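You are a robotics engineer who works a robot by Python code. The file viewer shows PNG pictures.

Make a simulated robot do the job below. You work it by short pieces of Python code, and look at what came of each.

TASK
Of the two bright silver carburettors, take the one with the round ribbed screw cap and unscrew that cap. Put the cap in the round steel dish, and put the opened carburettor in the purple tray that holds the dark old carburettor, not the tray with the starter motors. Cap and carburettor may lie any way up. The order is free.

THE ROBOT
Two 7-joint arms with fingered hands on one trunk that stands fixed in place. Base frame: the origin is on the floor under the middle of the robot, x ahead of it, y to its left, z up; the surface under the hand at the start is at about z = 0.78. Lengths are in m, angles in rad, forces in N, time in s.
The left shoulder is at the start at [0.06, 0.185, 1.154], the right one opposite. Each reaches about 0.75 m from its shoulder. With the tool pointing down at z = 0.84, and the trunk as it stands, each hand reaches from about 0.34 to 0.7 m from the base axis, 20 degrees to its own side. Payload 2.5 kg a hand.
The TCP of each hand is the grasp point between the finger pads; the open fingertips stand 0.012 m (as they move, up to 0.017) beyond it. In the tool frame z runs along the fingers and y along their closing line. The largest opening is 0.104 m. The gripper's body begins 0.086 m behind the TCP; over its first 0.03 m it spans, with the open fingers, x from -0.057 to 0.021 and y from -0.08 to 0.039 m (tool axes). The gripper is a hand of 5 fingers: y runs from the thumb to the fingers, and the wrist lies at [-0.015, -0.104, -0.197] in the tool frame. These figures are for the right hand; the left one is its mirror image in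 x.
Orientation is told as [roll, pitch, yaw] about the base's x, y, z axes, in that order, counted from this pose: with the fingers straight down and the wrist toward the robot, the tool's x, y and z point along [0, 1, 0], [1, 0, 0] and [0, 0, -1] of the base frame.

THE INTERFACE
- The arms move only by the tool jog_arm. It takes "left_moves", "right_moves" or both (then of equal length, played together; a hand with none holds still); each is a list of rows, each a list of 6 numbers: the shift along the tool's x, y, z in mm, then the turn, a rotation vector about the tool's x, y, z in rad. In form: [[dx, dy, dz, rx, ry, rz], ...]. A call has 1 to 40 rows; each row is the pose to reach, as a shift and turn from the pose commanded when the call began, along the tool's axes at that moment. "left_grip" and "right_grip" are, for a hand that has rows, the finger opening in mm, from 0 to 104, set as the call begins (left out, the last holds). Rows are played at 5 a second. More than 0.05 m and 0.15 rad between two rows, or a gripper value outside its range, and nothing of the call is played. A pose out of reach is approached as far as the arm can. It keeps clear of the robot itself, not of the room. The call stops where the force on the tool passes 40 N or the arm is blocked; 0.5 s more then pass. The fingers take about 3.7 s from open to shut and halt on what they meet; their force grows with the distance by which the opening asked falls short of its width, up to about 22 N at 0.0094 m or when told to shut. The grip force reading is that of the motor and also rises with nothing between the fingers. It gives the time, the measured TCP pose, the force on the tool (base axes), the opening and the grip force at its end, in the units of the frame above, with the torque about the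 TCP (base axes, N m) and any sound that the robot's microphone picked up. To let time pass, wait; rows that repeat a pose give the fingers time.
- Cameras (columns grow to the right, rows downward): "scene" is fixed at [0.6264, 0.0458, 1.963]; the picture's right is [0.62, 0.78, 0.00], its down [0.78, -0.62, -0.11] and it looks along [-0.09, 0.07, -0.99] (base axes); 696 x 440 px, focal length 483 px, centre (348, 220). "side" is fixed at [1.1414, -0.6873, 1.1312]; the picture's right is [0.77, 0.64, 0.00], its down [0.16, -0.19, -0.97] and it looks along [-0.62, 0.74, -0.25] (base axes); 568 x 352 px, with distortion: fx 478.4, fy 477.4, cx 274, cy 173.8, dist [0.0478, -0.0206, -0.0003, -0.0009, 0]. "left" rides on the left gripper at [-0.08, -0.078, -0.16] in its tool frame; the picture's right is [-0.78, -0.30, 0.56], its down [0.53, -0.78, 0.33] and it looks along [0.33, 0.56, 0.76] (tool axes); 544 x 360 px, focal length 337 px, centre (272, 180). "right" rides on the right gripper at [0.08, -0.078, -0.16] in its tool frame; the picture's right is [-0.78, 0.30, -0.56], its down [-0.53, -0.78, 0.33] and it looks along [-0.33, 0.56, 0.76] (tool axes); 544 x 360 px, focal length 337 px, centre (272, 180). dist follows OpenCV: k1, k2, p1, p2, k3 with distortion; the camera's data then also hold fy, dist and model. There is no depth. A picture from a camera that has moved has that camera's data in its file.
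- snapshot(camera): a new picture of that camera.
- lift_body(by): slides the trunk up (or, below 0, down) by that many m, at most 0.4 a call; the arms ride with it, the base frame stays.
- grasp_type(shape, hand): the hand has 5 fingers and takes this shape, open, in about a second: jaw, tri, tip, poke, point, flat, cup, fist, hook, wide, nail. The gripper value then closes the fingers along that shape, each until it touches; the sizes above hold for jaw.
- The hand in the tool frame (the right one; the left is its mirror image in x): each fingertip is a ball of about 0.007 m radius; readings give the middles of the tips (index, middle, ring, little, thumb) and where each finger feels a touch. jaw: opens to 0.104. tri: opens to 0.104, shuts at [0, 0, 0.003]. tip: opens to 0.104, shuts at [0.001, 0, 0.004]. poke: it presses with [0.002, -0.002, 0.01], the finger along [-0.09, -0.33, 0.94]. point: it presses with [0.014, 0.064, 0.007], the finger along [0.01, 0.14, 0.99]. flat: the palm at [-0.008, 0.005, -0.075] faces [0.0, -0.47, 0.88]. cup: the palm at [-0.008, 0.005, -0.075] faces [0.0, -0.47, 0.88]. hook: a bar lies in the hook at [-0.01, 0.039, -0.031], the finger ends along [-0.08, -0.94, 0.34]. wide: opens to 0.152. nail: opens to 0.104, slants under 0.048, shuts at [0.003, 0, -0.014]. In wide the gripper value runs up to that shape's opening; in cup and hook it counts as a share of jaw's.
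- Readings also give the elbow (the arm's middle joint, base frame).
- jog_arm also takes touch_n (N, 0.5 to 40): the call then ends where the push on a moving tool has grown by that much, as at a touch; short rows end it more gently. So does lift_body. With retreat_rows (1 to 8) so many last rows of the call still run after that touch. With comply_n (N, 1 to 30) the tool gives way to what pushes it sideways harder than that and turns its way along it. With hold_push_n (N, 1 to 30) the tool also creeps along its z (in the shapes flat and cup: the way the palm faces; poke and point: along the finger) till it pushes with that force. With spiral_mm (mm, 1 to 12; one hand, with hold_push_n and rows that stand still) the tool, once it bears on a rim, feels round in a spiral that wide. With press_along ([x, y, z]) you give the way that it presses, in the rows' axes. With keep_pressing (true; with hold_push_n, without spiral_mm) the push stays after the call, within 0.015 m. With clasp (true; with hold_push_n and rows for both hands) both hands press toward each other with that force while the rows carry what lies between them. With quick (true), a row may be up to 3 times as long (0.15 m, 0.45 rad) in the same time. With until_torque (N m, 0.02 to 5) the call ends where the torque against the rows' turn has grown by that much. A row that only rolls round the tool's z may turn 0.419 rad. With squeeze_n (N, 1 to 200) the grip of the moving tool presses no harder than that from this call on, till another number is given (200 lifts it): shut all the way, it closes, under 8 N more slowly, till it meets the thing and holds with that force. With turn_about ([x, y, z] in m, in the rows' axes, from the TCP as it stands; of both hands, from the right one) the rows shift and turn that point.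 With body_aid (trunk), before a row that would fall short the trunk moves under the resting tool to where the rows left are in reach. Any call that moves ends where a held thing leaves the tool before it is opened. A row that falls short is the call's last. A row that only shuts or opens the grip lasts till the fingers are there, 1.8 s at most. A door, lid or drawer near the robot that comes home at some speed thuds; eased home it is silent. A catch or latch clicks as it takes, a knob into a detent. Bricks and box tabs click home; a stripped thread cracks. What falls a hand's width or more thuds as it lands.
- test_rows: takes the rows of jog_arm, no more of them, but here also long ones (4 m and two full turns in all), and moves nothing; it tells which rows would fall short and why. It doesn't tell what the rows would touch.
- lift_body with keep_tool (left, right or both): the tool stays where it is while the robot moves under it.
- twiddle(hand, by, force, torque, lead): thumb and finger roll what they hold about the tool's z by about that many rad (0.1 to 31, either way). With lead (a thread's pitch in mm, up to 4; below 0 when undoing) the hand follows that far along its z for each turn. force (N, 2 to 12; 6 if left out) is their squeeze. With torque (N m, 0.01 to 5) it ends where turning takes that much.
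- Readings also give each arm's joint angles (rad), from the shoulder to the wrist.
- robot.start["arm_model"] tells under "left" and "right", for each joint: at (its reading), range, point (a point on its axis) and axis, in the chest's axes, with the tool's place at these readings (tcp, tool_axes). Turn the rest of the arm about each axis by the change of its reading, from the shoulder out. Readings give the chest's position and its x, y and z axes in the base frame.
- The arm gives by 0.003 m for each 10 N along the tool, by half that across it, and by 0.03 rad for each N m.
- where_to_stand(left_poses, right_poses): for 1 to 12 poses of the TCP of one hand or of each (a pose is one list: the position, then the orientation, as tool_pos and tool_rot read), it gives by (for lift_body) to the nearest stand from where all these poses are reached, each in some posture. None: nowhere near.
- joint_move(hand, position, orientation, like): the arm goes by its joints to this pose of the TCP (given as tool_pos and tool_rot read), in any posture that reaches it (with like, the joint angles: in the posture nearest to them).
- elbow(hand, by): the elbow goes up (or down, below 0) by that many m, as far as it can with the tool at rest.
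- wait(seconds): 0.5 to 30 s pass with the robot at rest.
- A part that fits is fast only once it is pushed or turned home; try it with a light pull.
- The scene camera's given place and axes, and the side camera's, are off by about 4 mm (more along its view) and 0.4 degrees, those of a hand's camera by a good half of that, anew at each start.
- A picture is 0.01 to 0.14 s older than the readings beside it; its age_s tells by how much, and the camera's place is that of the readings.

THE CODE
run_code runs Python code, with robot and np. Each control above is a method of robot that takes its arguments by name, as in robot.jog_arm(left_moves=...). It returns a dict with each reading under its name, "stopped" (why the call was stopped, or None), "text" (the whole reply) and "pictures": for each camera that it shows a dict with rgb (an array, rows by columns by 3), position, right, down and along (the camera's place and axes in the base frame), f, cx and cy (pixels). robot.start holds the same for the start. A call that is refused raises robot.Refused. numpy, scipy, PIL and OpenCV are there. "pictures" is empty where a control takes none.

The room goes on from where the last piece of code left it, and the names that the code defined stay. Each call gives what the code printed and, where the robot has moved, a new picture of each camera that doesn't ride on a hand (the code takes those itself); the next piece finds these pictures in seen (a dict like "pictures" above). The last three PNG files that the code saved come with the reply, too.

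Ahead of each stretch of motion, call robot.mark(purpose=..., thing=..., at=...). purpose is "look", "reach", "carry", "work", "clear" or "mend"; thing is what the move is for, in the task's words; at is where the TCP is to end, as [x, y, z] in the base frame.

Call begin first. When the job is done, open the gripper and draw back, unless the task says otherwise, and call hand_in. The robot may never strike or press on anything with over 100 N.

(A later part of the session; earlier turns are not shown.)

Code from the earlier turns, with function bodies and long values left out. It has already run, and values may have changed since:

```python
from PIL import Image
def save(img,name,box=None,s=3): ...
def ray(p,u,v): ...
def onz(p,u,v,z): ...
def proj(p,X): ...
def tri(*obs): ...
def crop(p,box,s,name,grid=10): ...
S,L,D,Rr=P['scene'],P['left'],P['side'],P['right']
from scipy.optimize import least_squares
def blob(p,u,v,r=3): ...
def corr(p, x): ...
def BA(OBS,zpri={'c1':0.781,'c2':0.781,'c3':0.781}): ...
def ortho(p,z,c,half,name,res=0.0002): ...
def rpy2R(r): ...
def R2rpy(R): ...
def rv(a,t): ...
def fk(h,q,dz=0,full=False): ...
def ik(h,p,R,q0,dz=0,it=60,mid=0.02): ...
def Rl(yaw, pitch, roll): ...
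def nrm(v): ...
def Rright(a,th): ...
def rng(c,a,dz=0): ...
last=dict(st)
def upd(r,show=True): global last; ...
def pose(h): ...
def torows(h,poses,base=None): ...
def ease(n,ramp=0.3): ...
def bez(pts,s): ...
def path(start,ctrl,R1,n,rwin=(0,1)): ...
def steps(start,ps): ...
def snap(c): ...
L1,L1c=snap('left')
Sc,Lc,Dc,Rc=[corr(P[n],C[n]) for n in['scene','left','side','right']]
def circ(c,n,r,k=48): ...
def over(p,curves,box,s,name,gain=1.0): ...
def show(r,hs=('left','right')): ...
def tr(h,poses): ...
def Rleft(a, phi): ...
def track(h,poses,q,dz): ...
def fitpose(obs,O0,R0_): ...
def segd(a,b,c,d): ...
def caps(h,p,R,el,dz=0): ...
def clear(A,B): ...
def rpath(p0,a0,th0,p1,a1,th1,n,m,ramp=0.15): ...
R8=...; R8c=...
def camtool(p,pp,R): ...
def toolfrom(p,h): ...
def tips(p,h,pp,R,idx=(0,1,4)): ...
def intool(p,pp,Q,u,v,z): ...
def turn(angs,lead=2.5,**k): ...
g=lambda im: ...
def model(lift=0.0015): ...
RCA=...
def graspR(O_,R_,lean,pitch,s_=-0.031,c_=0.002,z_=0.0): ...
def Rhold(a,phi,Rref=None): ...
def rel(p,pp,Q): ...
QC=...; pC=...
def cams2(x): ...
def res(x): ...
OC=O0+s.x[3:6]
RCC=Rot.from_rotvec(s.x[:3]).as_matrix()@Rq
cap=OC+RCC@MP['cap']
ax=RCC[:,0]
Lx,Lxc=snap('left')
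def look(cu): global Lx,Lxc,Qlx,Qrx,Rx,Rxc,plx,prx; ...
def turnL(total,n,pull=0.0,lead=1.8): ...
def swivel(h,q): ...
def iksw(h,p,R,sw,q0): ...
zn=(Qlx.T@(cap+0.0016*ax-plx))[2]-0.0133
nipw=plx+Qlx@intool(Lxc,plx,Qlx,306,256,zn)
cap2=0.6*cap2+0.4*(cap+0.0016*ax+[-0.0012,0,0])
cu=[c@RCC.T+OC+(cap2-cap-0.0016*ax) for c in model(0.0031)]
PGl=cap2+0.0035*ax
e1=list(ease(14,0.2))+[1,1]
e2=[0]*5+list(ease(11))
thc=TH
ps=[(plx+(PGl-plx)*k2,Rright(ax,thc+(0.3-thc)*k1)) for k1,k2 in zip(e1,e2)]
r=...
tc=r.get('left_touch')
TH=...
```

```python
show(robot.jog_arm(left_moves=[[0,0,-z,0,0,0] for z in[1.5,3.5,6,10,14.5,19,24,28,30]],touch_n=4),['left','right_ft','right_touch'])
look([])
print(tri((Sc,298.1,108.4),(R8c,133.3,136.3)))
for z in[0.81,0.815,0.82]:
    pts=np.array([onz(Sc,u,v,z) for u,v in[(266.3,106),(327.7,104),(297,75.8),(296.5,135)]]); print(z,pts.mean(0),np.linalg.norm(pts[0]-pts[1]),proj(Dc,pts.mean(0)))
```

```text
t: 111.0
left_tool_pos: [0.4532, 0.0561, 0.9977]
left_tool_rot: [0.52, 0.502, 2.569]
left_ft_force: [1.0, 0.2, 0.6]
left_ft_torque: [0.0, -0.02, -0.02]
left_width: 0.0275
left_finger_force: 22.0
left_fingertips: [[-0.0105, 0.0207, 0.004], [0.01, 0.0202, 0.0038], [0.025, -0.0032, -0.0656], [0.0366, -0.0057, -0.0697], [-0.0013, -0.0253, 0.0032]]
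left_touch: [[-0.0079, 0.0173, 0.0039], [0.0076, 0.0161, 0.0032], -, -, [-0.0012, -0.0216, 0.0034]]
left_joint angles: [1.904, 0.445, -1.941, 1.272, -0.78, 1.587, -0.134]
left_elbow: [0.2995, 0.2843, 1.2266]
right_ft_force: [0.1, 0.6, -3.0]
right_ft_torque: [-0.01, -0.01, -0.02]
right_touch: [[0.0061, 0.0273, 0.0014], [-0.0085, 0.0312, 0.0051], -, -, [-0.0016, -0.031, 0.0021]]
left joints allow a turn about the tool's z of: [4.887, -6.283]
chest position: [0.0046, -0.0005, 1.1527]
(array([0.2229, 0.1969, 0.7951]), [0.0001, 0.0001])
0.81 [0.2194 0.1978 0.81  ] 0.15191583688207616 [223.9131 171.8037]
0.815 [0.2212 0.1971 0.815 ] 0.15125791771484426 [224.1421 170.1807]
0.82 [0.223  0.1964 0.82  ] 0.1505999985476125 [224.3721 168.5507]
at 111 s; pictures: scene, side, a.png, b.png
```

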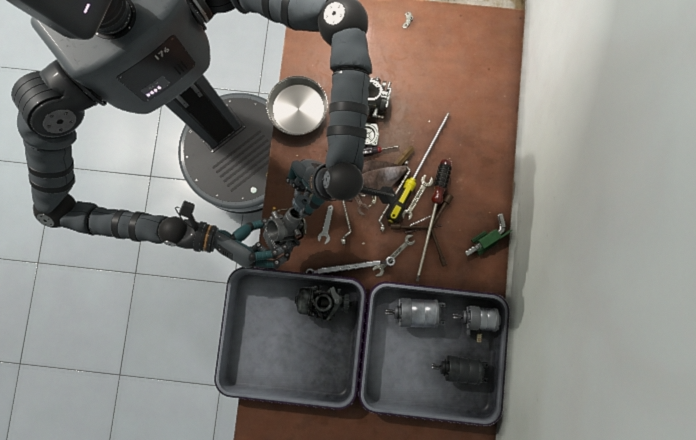

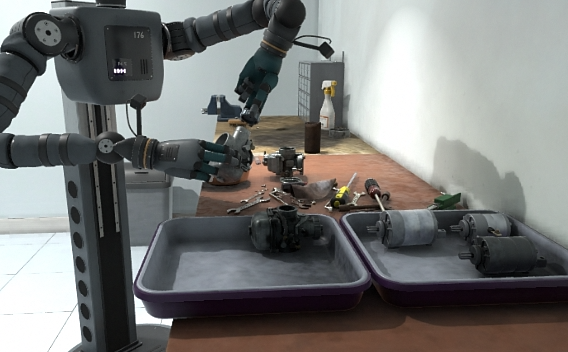

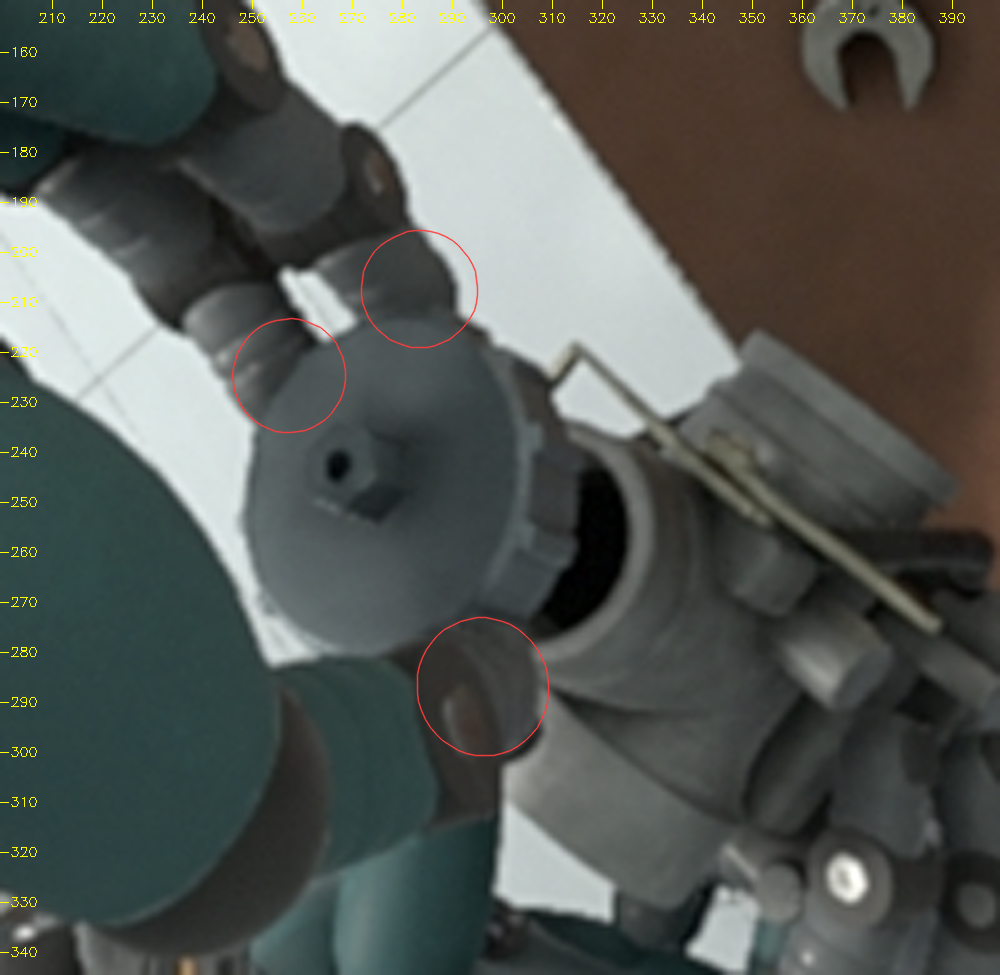

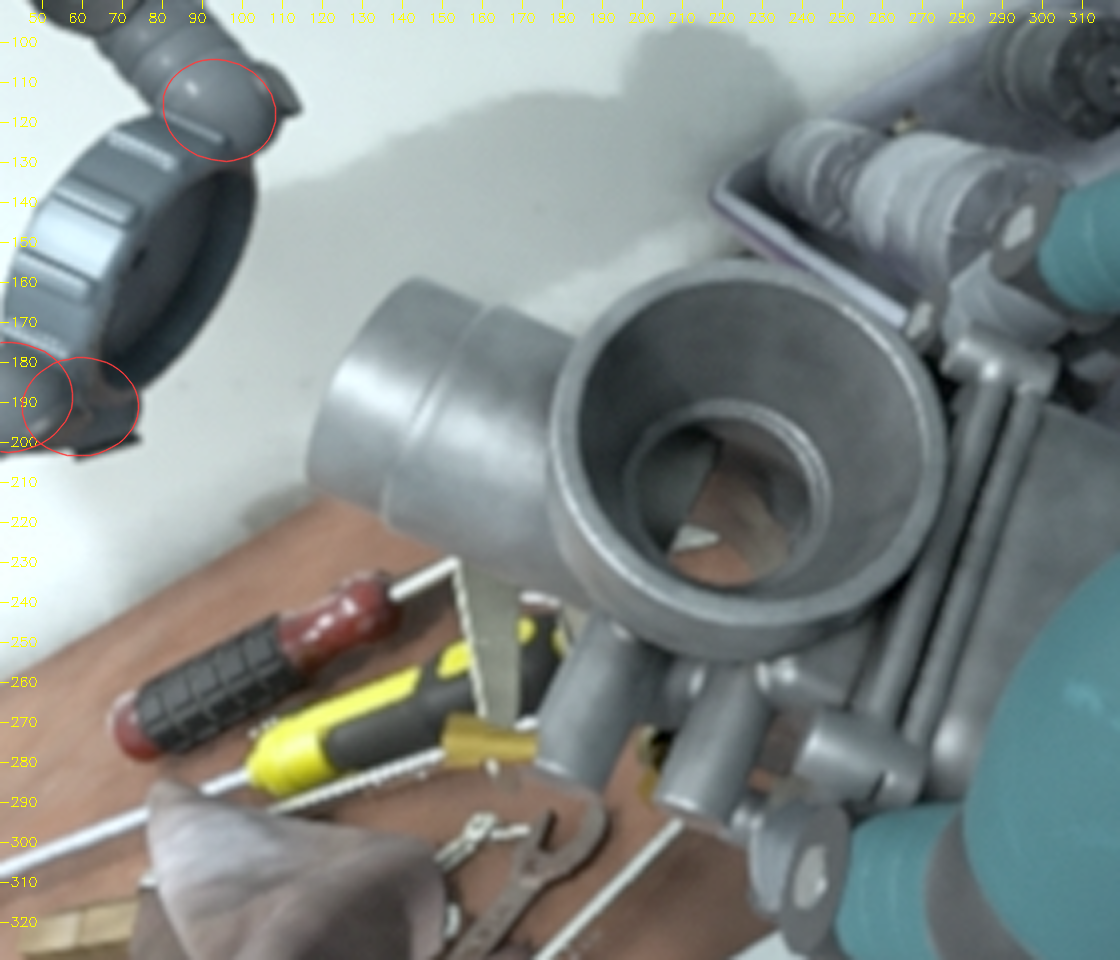

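```python
OT=QC.T@(OC-pC);RT=QC.T@RCC
Robj=rv([0,0,1],np.radians(-18))@RCA; Oobj=np.array([0.636,-0.19,0.826])
RP=Robj@RT.T; PP=Oobj-RP@OT; print(PP,R2rpy(RP))
b0=pose('right');bl=pose('left')
pr=path(b0,[b0[0]+[0.02,-0.10,0.035],PP+[-0.01,0,0.13],PP+[0,0,0.02]],RP,22,(0.05,0.85))
TR=track('right',pr,last['right_joint angles'],0);print(TR[::4].round(2))
print([ (p+R@OT).round(3) for p,R in pr[::2]])
print(tr('right',pr+[(PP-[0,0,0.005],RP)])['text'])
DISH=np.array([0.226,0.198,0.795])
for yaw in[1.6,2.2,2.6,3.1,3.6,4.1]:
    Rd=Rright([0,0,1],yaw)
    pl=path(bl,[bl[0]+[-0.04,0.06,0.02],DISH+[0,0,0.17],DISH+[0,0,0.03]],Rd,22,(0,0.85))
    TL=track('left',pl,last['left_joint angles'],0)
    print(yaw,TL[-1].round(2),'q6max',TL[:,5].max().round(2),'q4max',TL[:,3].max().round(2),TL[:,7].max().round(3),tr('left',pl+[(DISH-[0,0,0.005],Rd)])['text'].split('left fingertips')[0][:260])
```

```text
[ 0.6222 -0.2145  0.8291] [ 0.3415 -0.0221 -0.4812]
[[ 0.23  0.75 -0.68  1.93 -2.65  0.19 -1.81  0.    0.12 -0.36  0.96]
 [ 0.23  0.82 -0.55  1.99 -2.46  0.38 -1.93  0.    0.12 -0.37  0.97]
 [ 0.44  0.88 -0.55  1.97 -2.42  0.73 -1.88  0.    0.15 -0.39  1.  ]
 [ 0.78  0.86 -0.75  1.75 -2.4   0.97 -1.89  0.    0.2  -0.38  1.03]
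 [ 1.06  0.73 -1.06  1.41 -2.44  1.07 -1.87  0.    0.25 -0.35  1.06]
 [ 1.11  0.7  -1.26  1.26 -2.41  0.89 -1.82  0.    0.26 -0.34  1.06]]
[array([ 0.463, -0.007,  0.93 ]), array([ 0.467, -0.022,  0.935]), array([ 0.479, -0.045,  0.941]), array([ 0.499, -0.073,  0.945]), array([ 0.522, -0.1  ,  0.946]), array([ 0.548, -0.125,  0.943]), array([ 0.575, -0.149,  0.934]), array([ 0.602, -0.169,  0.917]), array([ 0.623, -0.184,  0.89 ]), array([ 0.633, -0.189,  0.864]), array([ 0.636, -0.19 ,  0.848])]
every row is in reach
right fingertips at the last pose, as now bent (base frame): [[0.652, -0.22, 0.825], [0.65, -0.237, 0.819], [0.595, -0.252, 0.878], [0.588, -0.263, 0.879], [0.589, -0.198, 0.821]]
1.6 [ 1.6   0.48 -2.31  2.43 -1.83  1.67  0.48  0.    0.31  0.3   1.15] q6max 1.76 q4max 2.48 0.005 every row is in reach

2.2 [ 1.53  0.65 -2.13  2.24 -1.56  1.64  0.68  0.    0.29  0.33  1.13] q6max 1.75 q4max 2.3 0.0 every row is in reach

2.6 [ 1.46  0.78 -2.01  2.15 -1.44  1.62  0.83  0.    0.26  0.36  1.12] q6max 1.72 q4max 2.2 0.0 every row is in reach

3.1 [ 1.36  0.96 -1.86  2.09 -1.34  1.53  1.05  0.    0.23  0.39  1.11] q6max 1.68 q4max 2.14 0.0 every row is in reach

3.6 [ 1.24  1.15 -1.72  2.08 -1.27  1.38  1.29  0.    0.18  0.42  1.11] q6max 1.64 q4max 2.14 0.0 every row is in reach

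4.1 [ 1.12  1.35 -1.63  2.15 -1.25  1.13  1.55  0.    0.13  0.44  1.12] q6max 1.62 q4max 2.21 0.0 every row is in reach
at 111 s; pictures: scene, side
```

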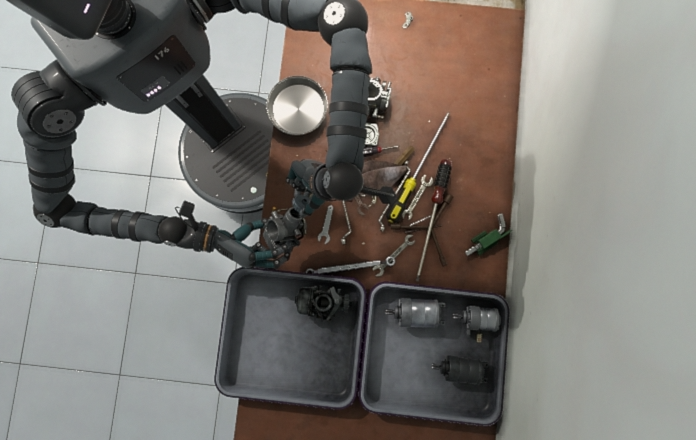

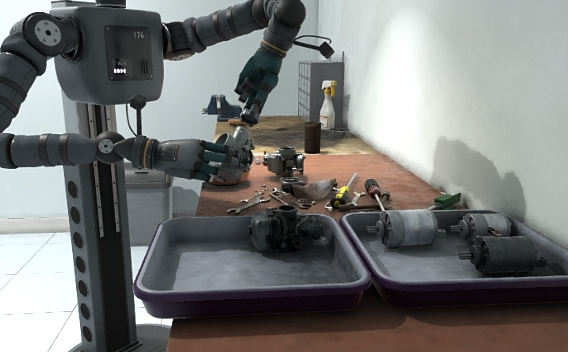

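```python
Rd=Rright([0,0,1],2.6)
pl=path(bl,[bl[0]+[-0.04,0.06,0.02],DISH+[0,0,0.17],DISH+[0,0,0.022]],Rd,22,(0,0.85))
robot.mark(purpose='carry',thing='opened carburettor',at=[float(v) for v in PP])
show(robot.jog_arm(left_moves=torows('left',pl),right_moves=torows('right',pr)))
LD,LDc=snap('left');RD,RDc=snap('right');DD,DDc=snap('side')
save(np.vstack([g(LD['rgb']),g(RD['rgb'])]),'a.png',None,2)
over(DD,[],(120,110,370,320),4,'b.png',1.3)
```

```text
t: 115.6
left_tool_pos: [0.2261, 0.1988, 0.8167]
left_tool_rot: [0.0, -0.008, 2.593]
left_ft_force: [-0.6, 0.2, -0.7]
left_ft_torque: [0.01, 0.01, -0.06]
left_width: 0.0275
left_finger_force: 21.9
left_fingertips: [[-0.009, 0.021, 0.0033], [0.009, 0.0202, 0.0034], [0.025, -0.0032, -0.0656], [0.0366, -0.0057, -0.0697], [-0.0011, -0.0263, 0.003]]
left_touch: [[-0.007, 0.0162, 0.0041], [0.0067, 0.0157, 0.0035], -, -, [-0.0002, -0.0214, 0.0028]]
left_joint angles: [1.621, 0.695, -2.231, 2.152, -1.381, 1.45, 0.813]
left_elbow: [0.2787, 0.3486, 1.1529]
right_tool_pos: [0.6214, -0.2151, 0.8493]
right_tool_rot: [0.348, -0.022, -0.483]
right_ft_force: [-0.5, 0.6, -4.5]
right_ft_torque: [-0.06, 0.01, 0.01]
right_width: 0.0481
right_finger_force: 22.3
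right_fingertips: [[0.0085, 0.0299, 0.0037], [-0.0098, 0.036, 0.0039], [-0.0251, -0.0031, -0.0658], [-0.0368, -0.0052, -0.0715], [0.0002, -0.035, 0.0032]]
right_touch: [[0.006, 0.0286, 0.0005], [-0.0082, 0.0329, 0.0042], -, -, [0.0007, -0.0305, 0.0019]]
right_joint angles: [0.878, 0.618, -0.831, 1.295, -2.574, 1.021, -2.012]
right_elbow: [0.2397, -0.3301, 1.0177]
left joints allow a turn about the tool's z of: [1.222, -2.793]
right joints allow a turn about the tool's z of: [1.047, -0.524]
chest position: [0.0063, 0.0005, 1.1533]
at 116 s; pictures: scene, side, a.png, b.png
```

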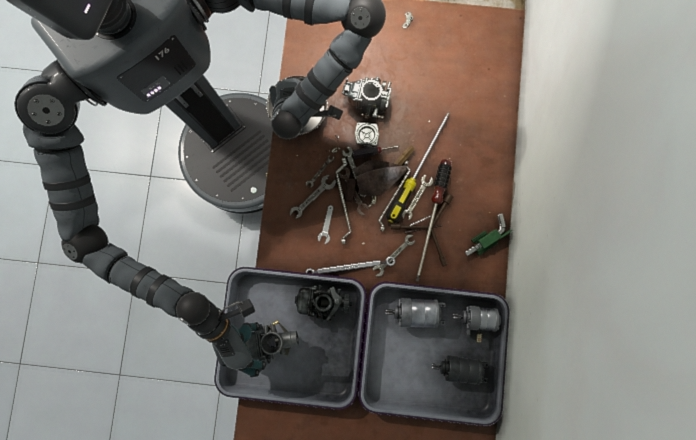

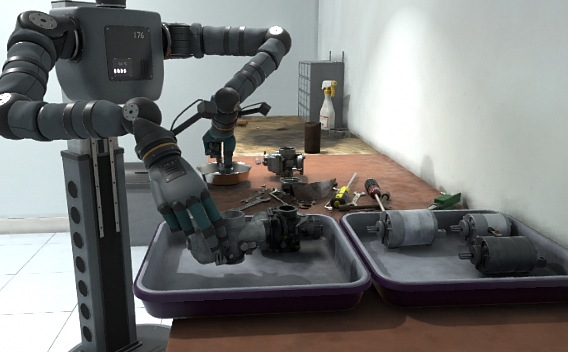

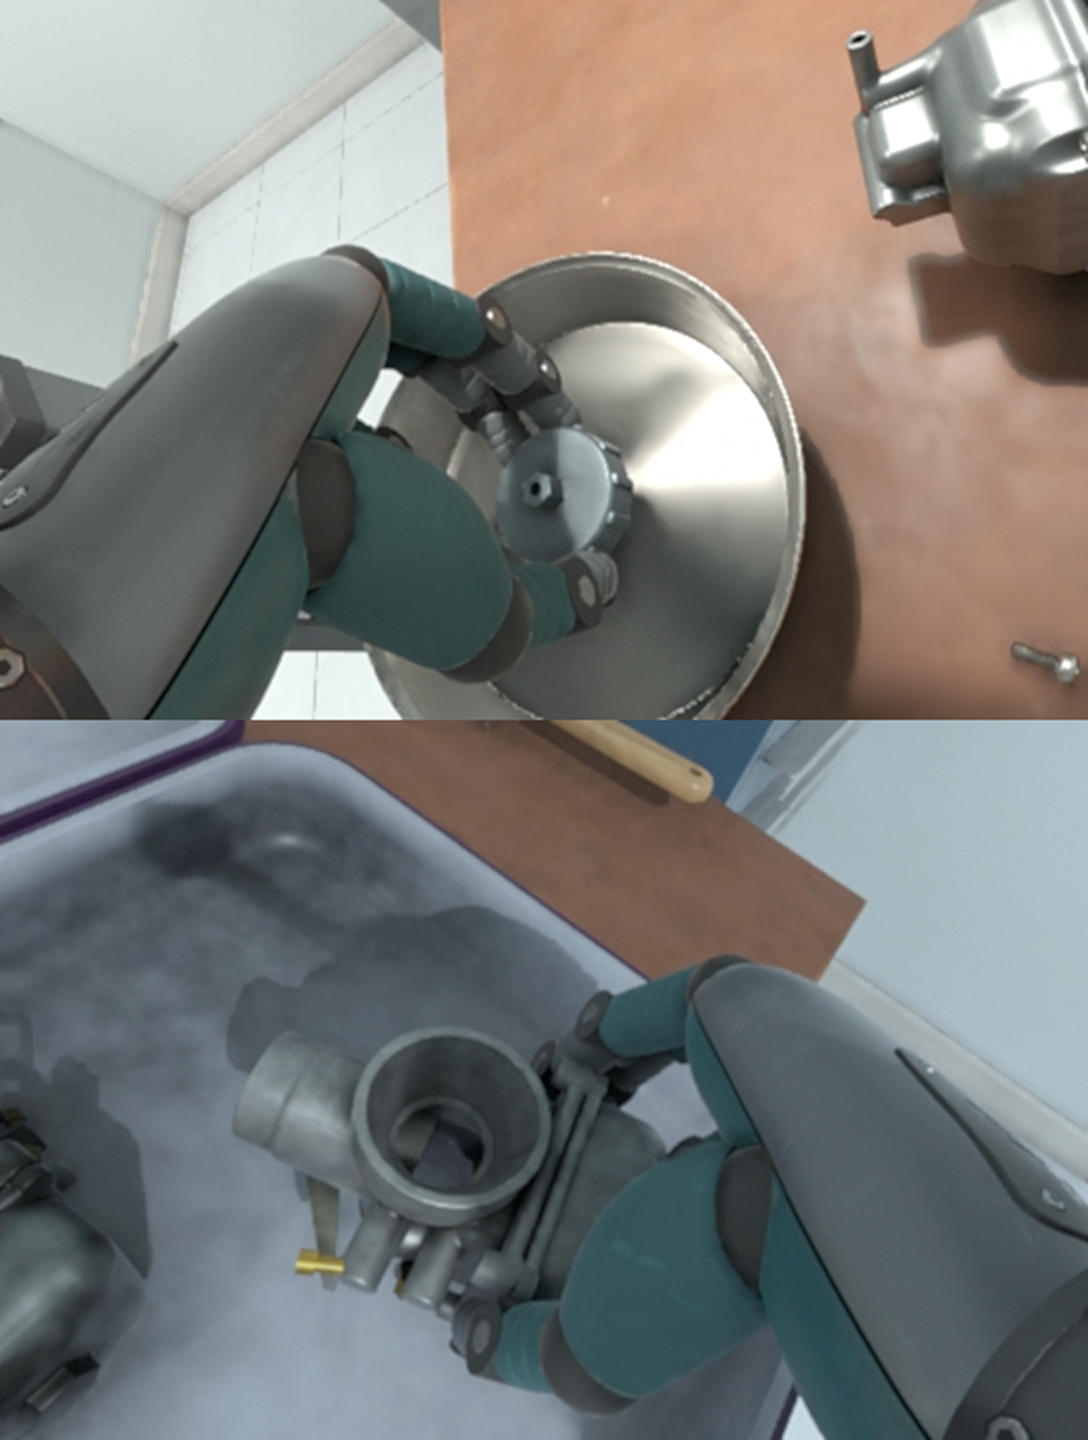

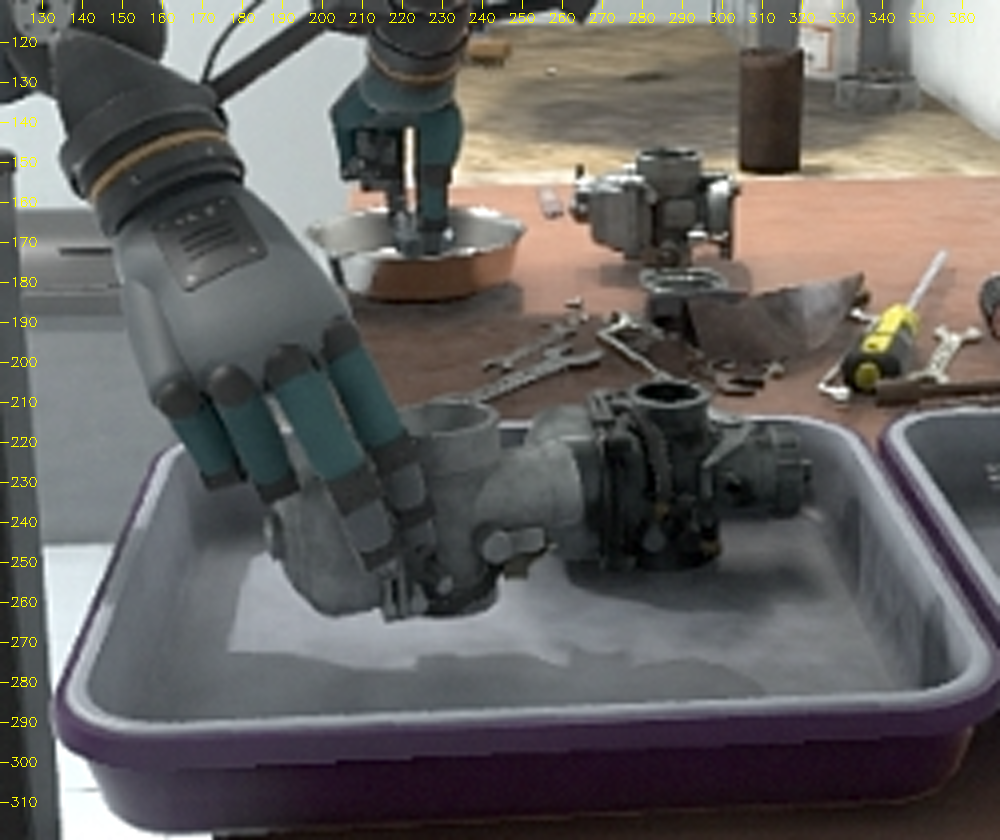

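```python
def down(h,zs,touch):
    p,R=pose(h)
    return robot.jog_arm(**{h+'_moves':torows(h,[(p-[0,0,z/1000],R) for z in zs])},touch_n=touch)
show(down('right',[4,9,14,18,21,23,25,27,29,31,33],2.5),['right'])
robot.mark(purpose='carry',thing='round ribbed screw cap',at=[float(v) for v in DISH])
show(down('left',[4,9,13,16,18,20,21.5,23,24.5],1.5),['left'])
LD,LDc=snap('left');RD,RDc=snap('right');DD,DDc=snap('side')
save(np.vstack([g(LD['rgb']),g(RD['rgb'])]),'a.png',None,2)
over(DD,[],(120,110,370,320),4,'b.png',1.3)
```

```text
t: 117.9
right_tool_pos: [0.6201, -0.2136, 0.8256]
right_tool_rot: [0.34, -0.02, -0.483]
right_ft_force: [-0.5, -0.1, -2.8]
right_ft_torque: [0.01, 0.05, 0.02]
right_width: 0.0481
right_finger_force: 21.9
right_fingertips: [[0.0085, 0.0299, 0.0037], [-0.0098, 0.036, 0.0039], [-0.0251, -0.0031, -0.0658], [-0.0368, -0.0052, -0.0715], [0.0002, -0.035, 0.0032]]
right_touch: [[0.0063, 0.0275, 0.0011], [-0.0077, 0.0311, 0.0043], -, -, [-0.0004, -0.0304, 0.002]]
right_joint angles: [0.855, 0.593, -0.853, 1.237, -2.599, 0.963, -2.005]
right_elbow: [0.2423, -0.3235, 1.0103]
right joints allow a turn about the tool's z of: [1.047, -0.524]
chest position: [0.0058, 0.0005, 1.1533]
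stopped in row 9 (right hand): the force on the tool changed by as much as was asked; the commanded pose now lies on the row's line, as far along as the tool got
t: 119.4
left_tool_pos: [0.2261, 0.1988, 0.8067]
left_tool_rot: [0.0, -0.006, 2.591]
left_ft_force: [0.5, -0.6, 1.3]
left_ft_torque: [-0.03, -0.04, -0.03]
left_width: 0.0274
left_finger_force: 21.5
left_fingertips: [[-0.0101, 0.021, 0.0044], [0.009, 0.0216, 0.0029], [0.025, -0.0032, -0.0656], [0.0366, -0.0057, -0.0697], [0.0004, -0.0262, 0.0033]]
left_touch: [[-0.0086, 0.0167, 0.0032], [0.007, 0.017, 0.003], -, -, [0.0008, -0.0209, 0.0035]]
left_joint angles: [1.541, 0.709, -2.183, 2.122, -1.433, 1.477, 0.812]
left_elbow: [0.275, 0.3475, 1.1346]
left joints allow a turn about the tool's z of: [1.396, -2.618]
chest position: [0.006, -0.0004, 1.155]
stopped in row 5 (left hand): the force on the tool changed by as much as was asked; the commanded pose now lies on the row's line, as far along as the tool got
at 119 s; pictures: scene, side, a.png, b.png
```

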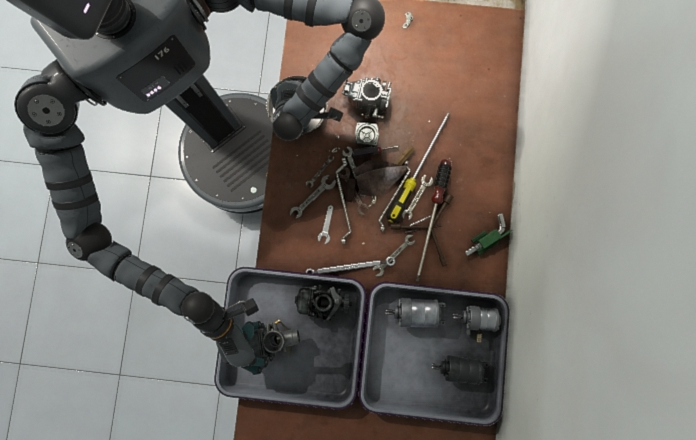

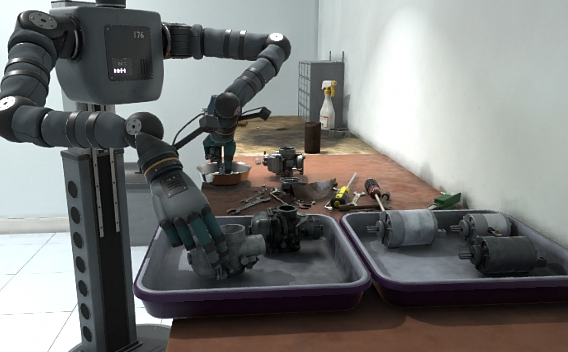

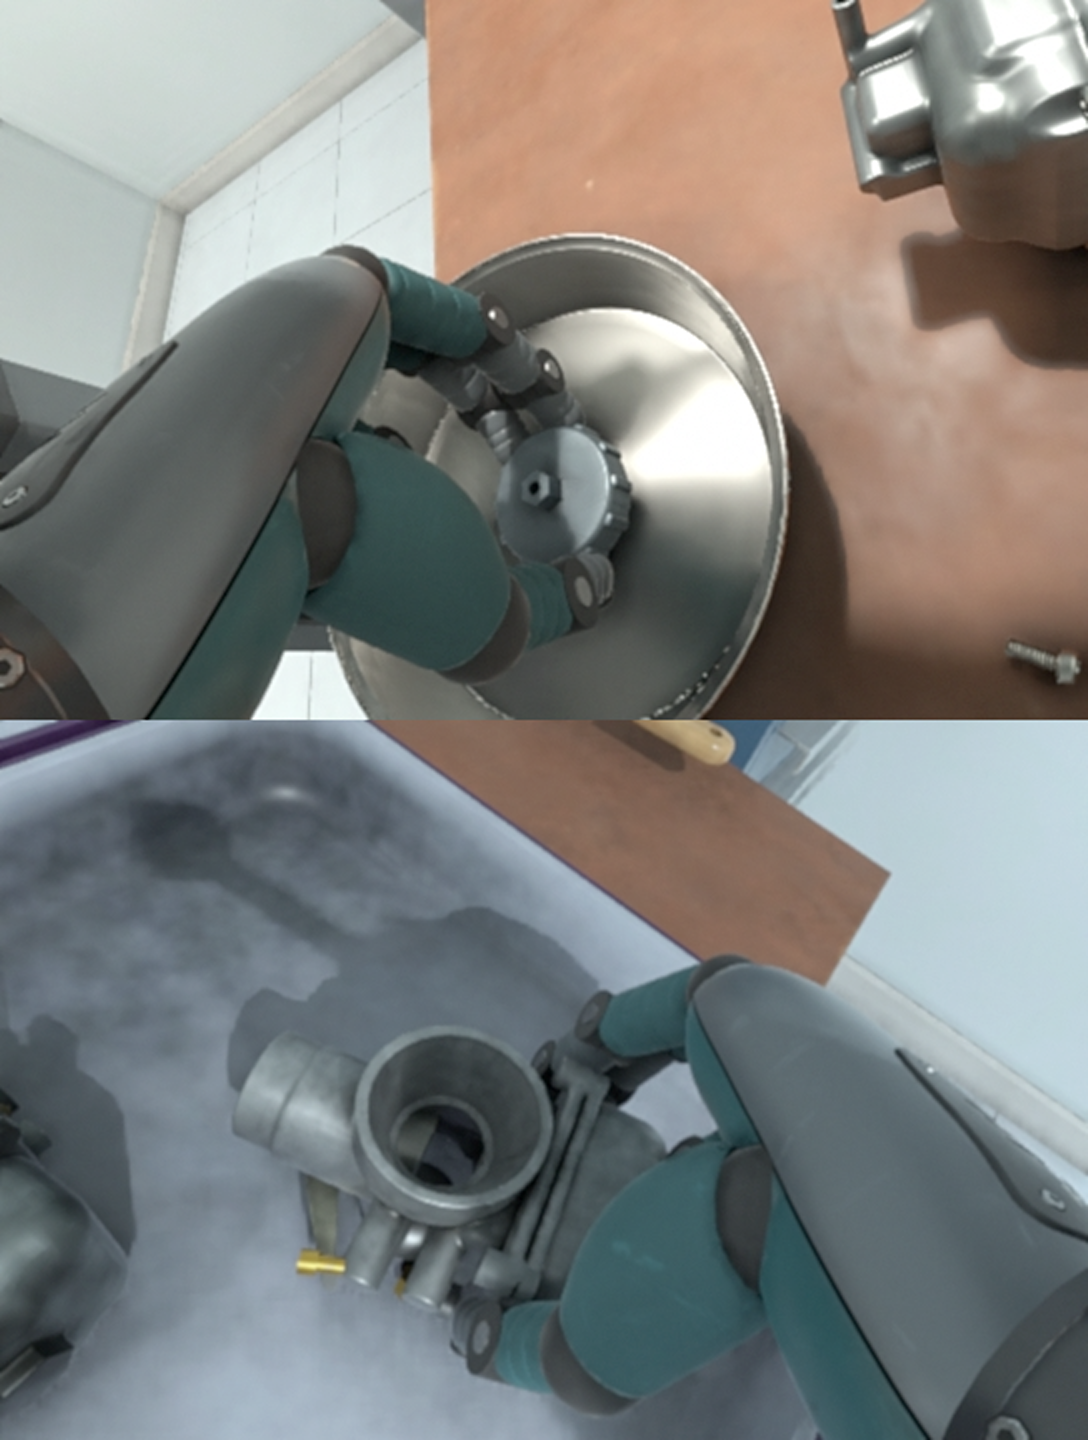

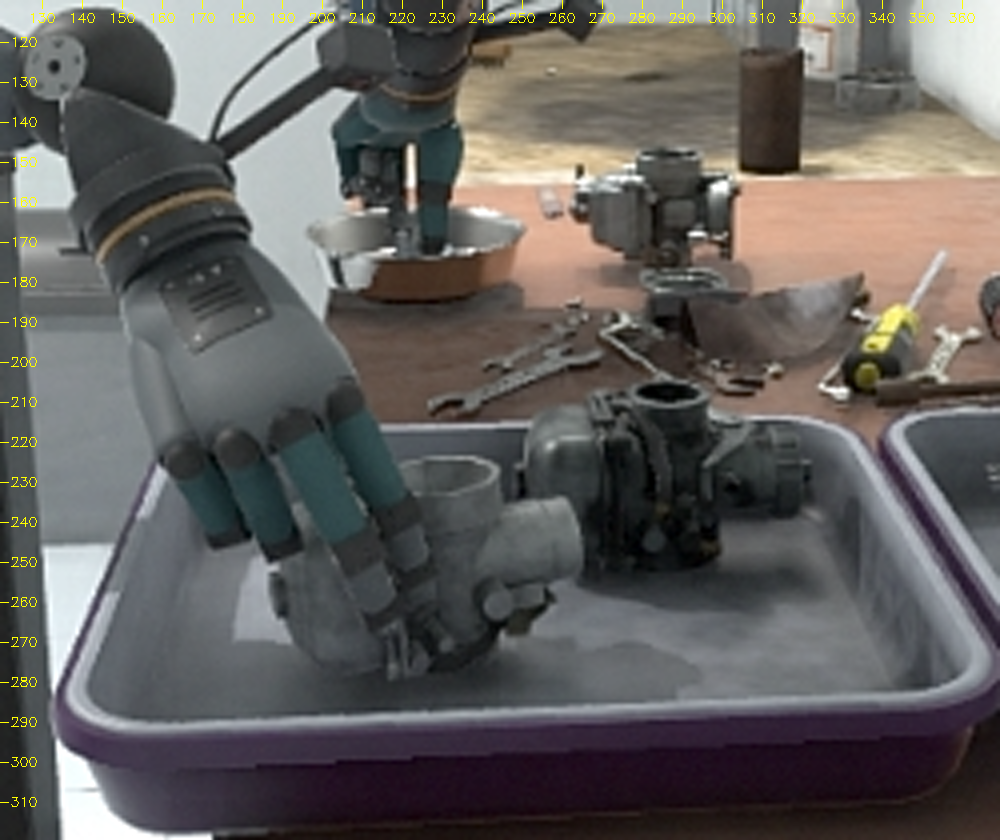

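```python
Lp=[(275,160),(305,153.5),(340,168),(370,202),(386,252),(379,293),(362,330)]
Sp=[(272.3,108),(298,83.8),(323.7,107),(280,91),(316,90.5)]
def f(x): return [np.linalg.norm(onz(p,u,v,x[2])[:2]-x[:2])-x[3] for p,pts in[(LDc,Lp),(Sc,Sp)] for u,v in pts]
o=least_squares(f,[0.223,0.196,0.79,0.063]);print(o.x,o.fun)
print(onz(Sc,298.1,108.4,o.x[2]))
```

```text
[0.2225 0.1953 0.7966 0.0632] [-0.0015 -0.     -0.0021 -0.0021  0.0001 -0.0003  0.0002 -0.0003  0.0009  0.0025  0.0003  0.0023]
[0.2234 0.1967 0.7966]
at 119 s; pictures: none, as the robot has not moved
```

```python
pr_,Rr_=pose('right');pl_,Rl_=pose('left')
robot.mark(purpose='clear',thing='opened carburettor and cap',at=[float(v) for v in pr_+[0,0,0.1]])
show(robot.jog_arm(right_moves=torows('right',[(pr_-[0,0,0.001],Rr_)]*6),left_moves=[[0,0,0,0,0,0]]+[[0,0,-0.8,0,0,0]]*5,right_grip=86,left_grip=54))
SE,SEc=snap('scene');LD,LDc=snap('left');RD,RDc=snap('right')
b=(280,120,430,290)
i1=crop({'rgb':g(S['rgb'])},b,5,'t.png');i2=crop({'rgb':g(SE['rgb'])},b,5,'t.png')
Image.fromarray(np.hstack([i1,i2])).save('a.png')
save(np.vstack([g(LD['rgb']),g(RD['rgb'])]),'b.png',None,2)
save(np.vstack([g(L1['rgb']),g(R8['rgb'])]),'c.png',None,2)
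```

```text
t: 121.8
left_tool_pos: [0.2257, 0.1998, 0.8074]
left_tool_rot: [0.0, -0.008, 2.593]
left_ft_force: [0.4, -0.6, 0.4]
left_mean force: [-0.08, 0.03, -0.26]
left_ft_torque: [-0.01, 0.02, 0.01]
left_width: 0.0536
left_finger_force: 0.0
left_fingertips: [[-0.0088, 0.0338, 0.0037], [0.0087, 0.0334, 0.004], [0.0249, -0.008, -0.0545], [0.0354, -0.0077, -0.0616], [0.0005, -0.0347, 0.0038]]
left_joint angles: [1.543, 0.71, -2.182, 2.122, -1.429, 1.48, 0.81]
left_elbow: [0.2733, 0.3479, 1.1363]
right_tool_pos: [0.6205, -0.2144, 0.8244]
right_tool_rot: [0.34, -0.022, -0.484]
right_ft_force: [-0.3, 0.1, 0.8]
right_mean force: [-0.76, -0.57, 0.17]
right_ft_torque: [0.02, 0.0, -0.02]
right_width: 0.0859
right_finger_force: 0.0
right_fingertips: [[0.0086, 0.0498, 0.0037], [-0.0094, 0.0497, 0.0041], [-0.0252, -0.0072, -0.0538], [-0.037, -0.0084, -0.0608], [-0.0004, -0.0509, 0.0036]]
right_touch: [-, -, [-0.0247, 0.0273, -0.029], -, -]
right_joint angles: [0.853, 0.592, -0.853, 1.232, -2.602, 0.958, -2.004]
right_elbow: [0.2396, -0.3231, 1.0086]
left joints allow a turn about the tool's z of: [1.396, -2.618]
right joints allow a turn about the tool's z of: [1.047, -0.524]
chest position: [0.0042, -0.0004, 1.154]
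at 122 s; pictures: scene, side, a.png, b.png, c.png
```

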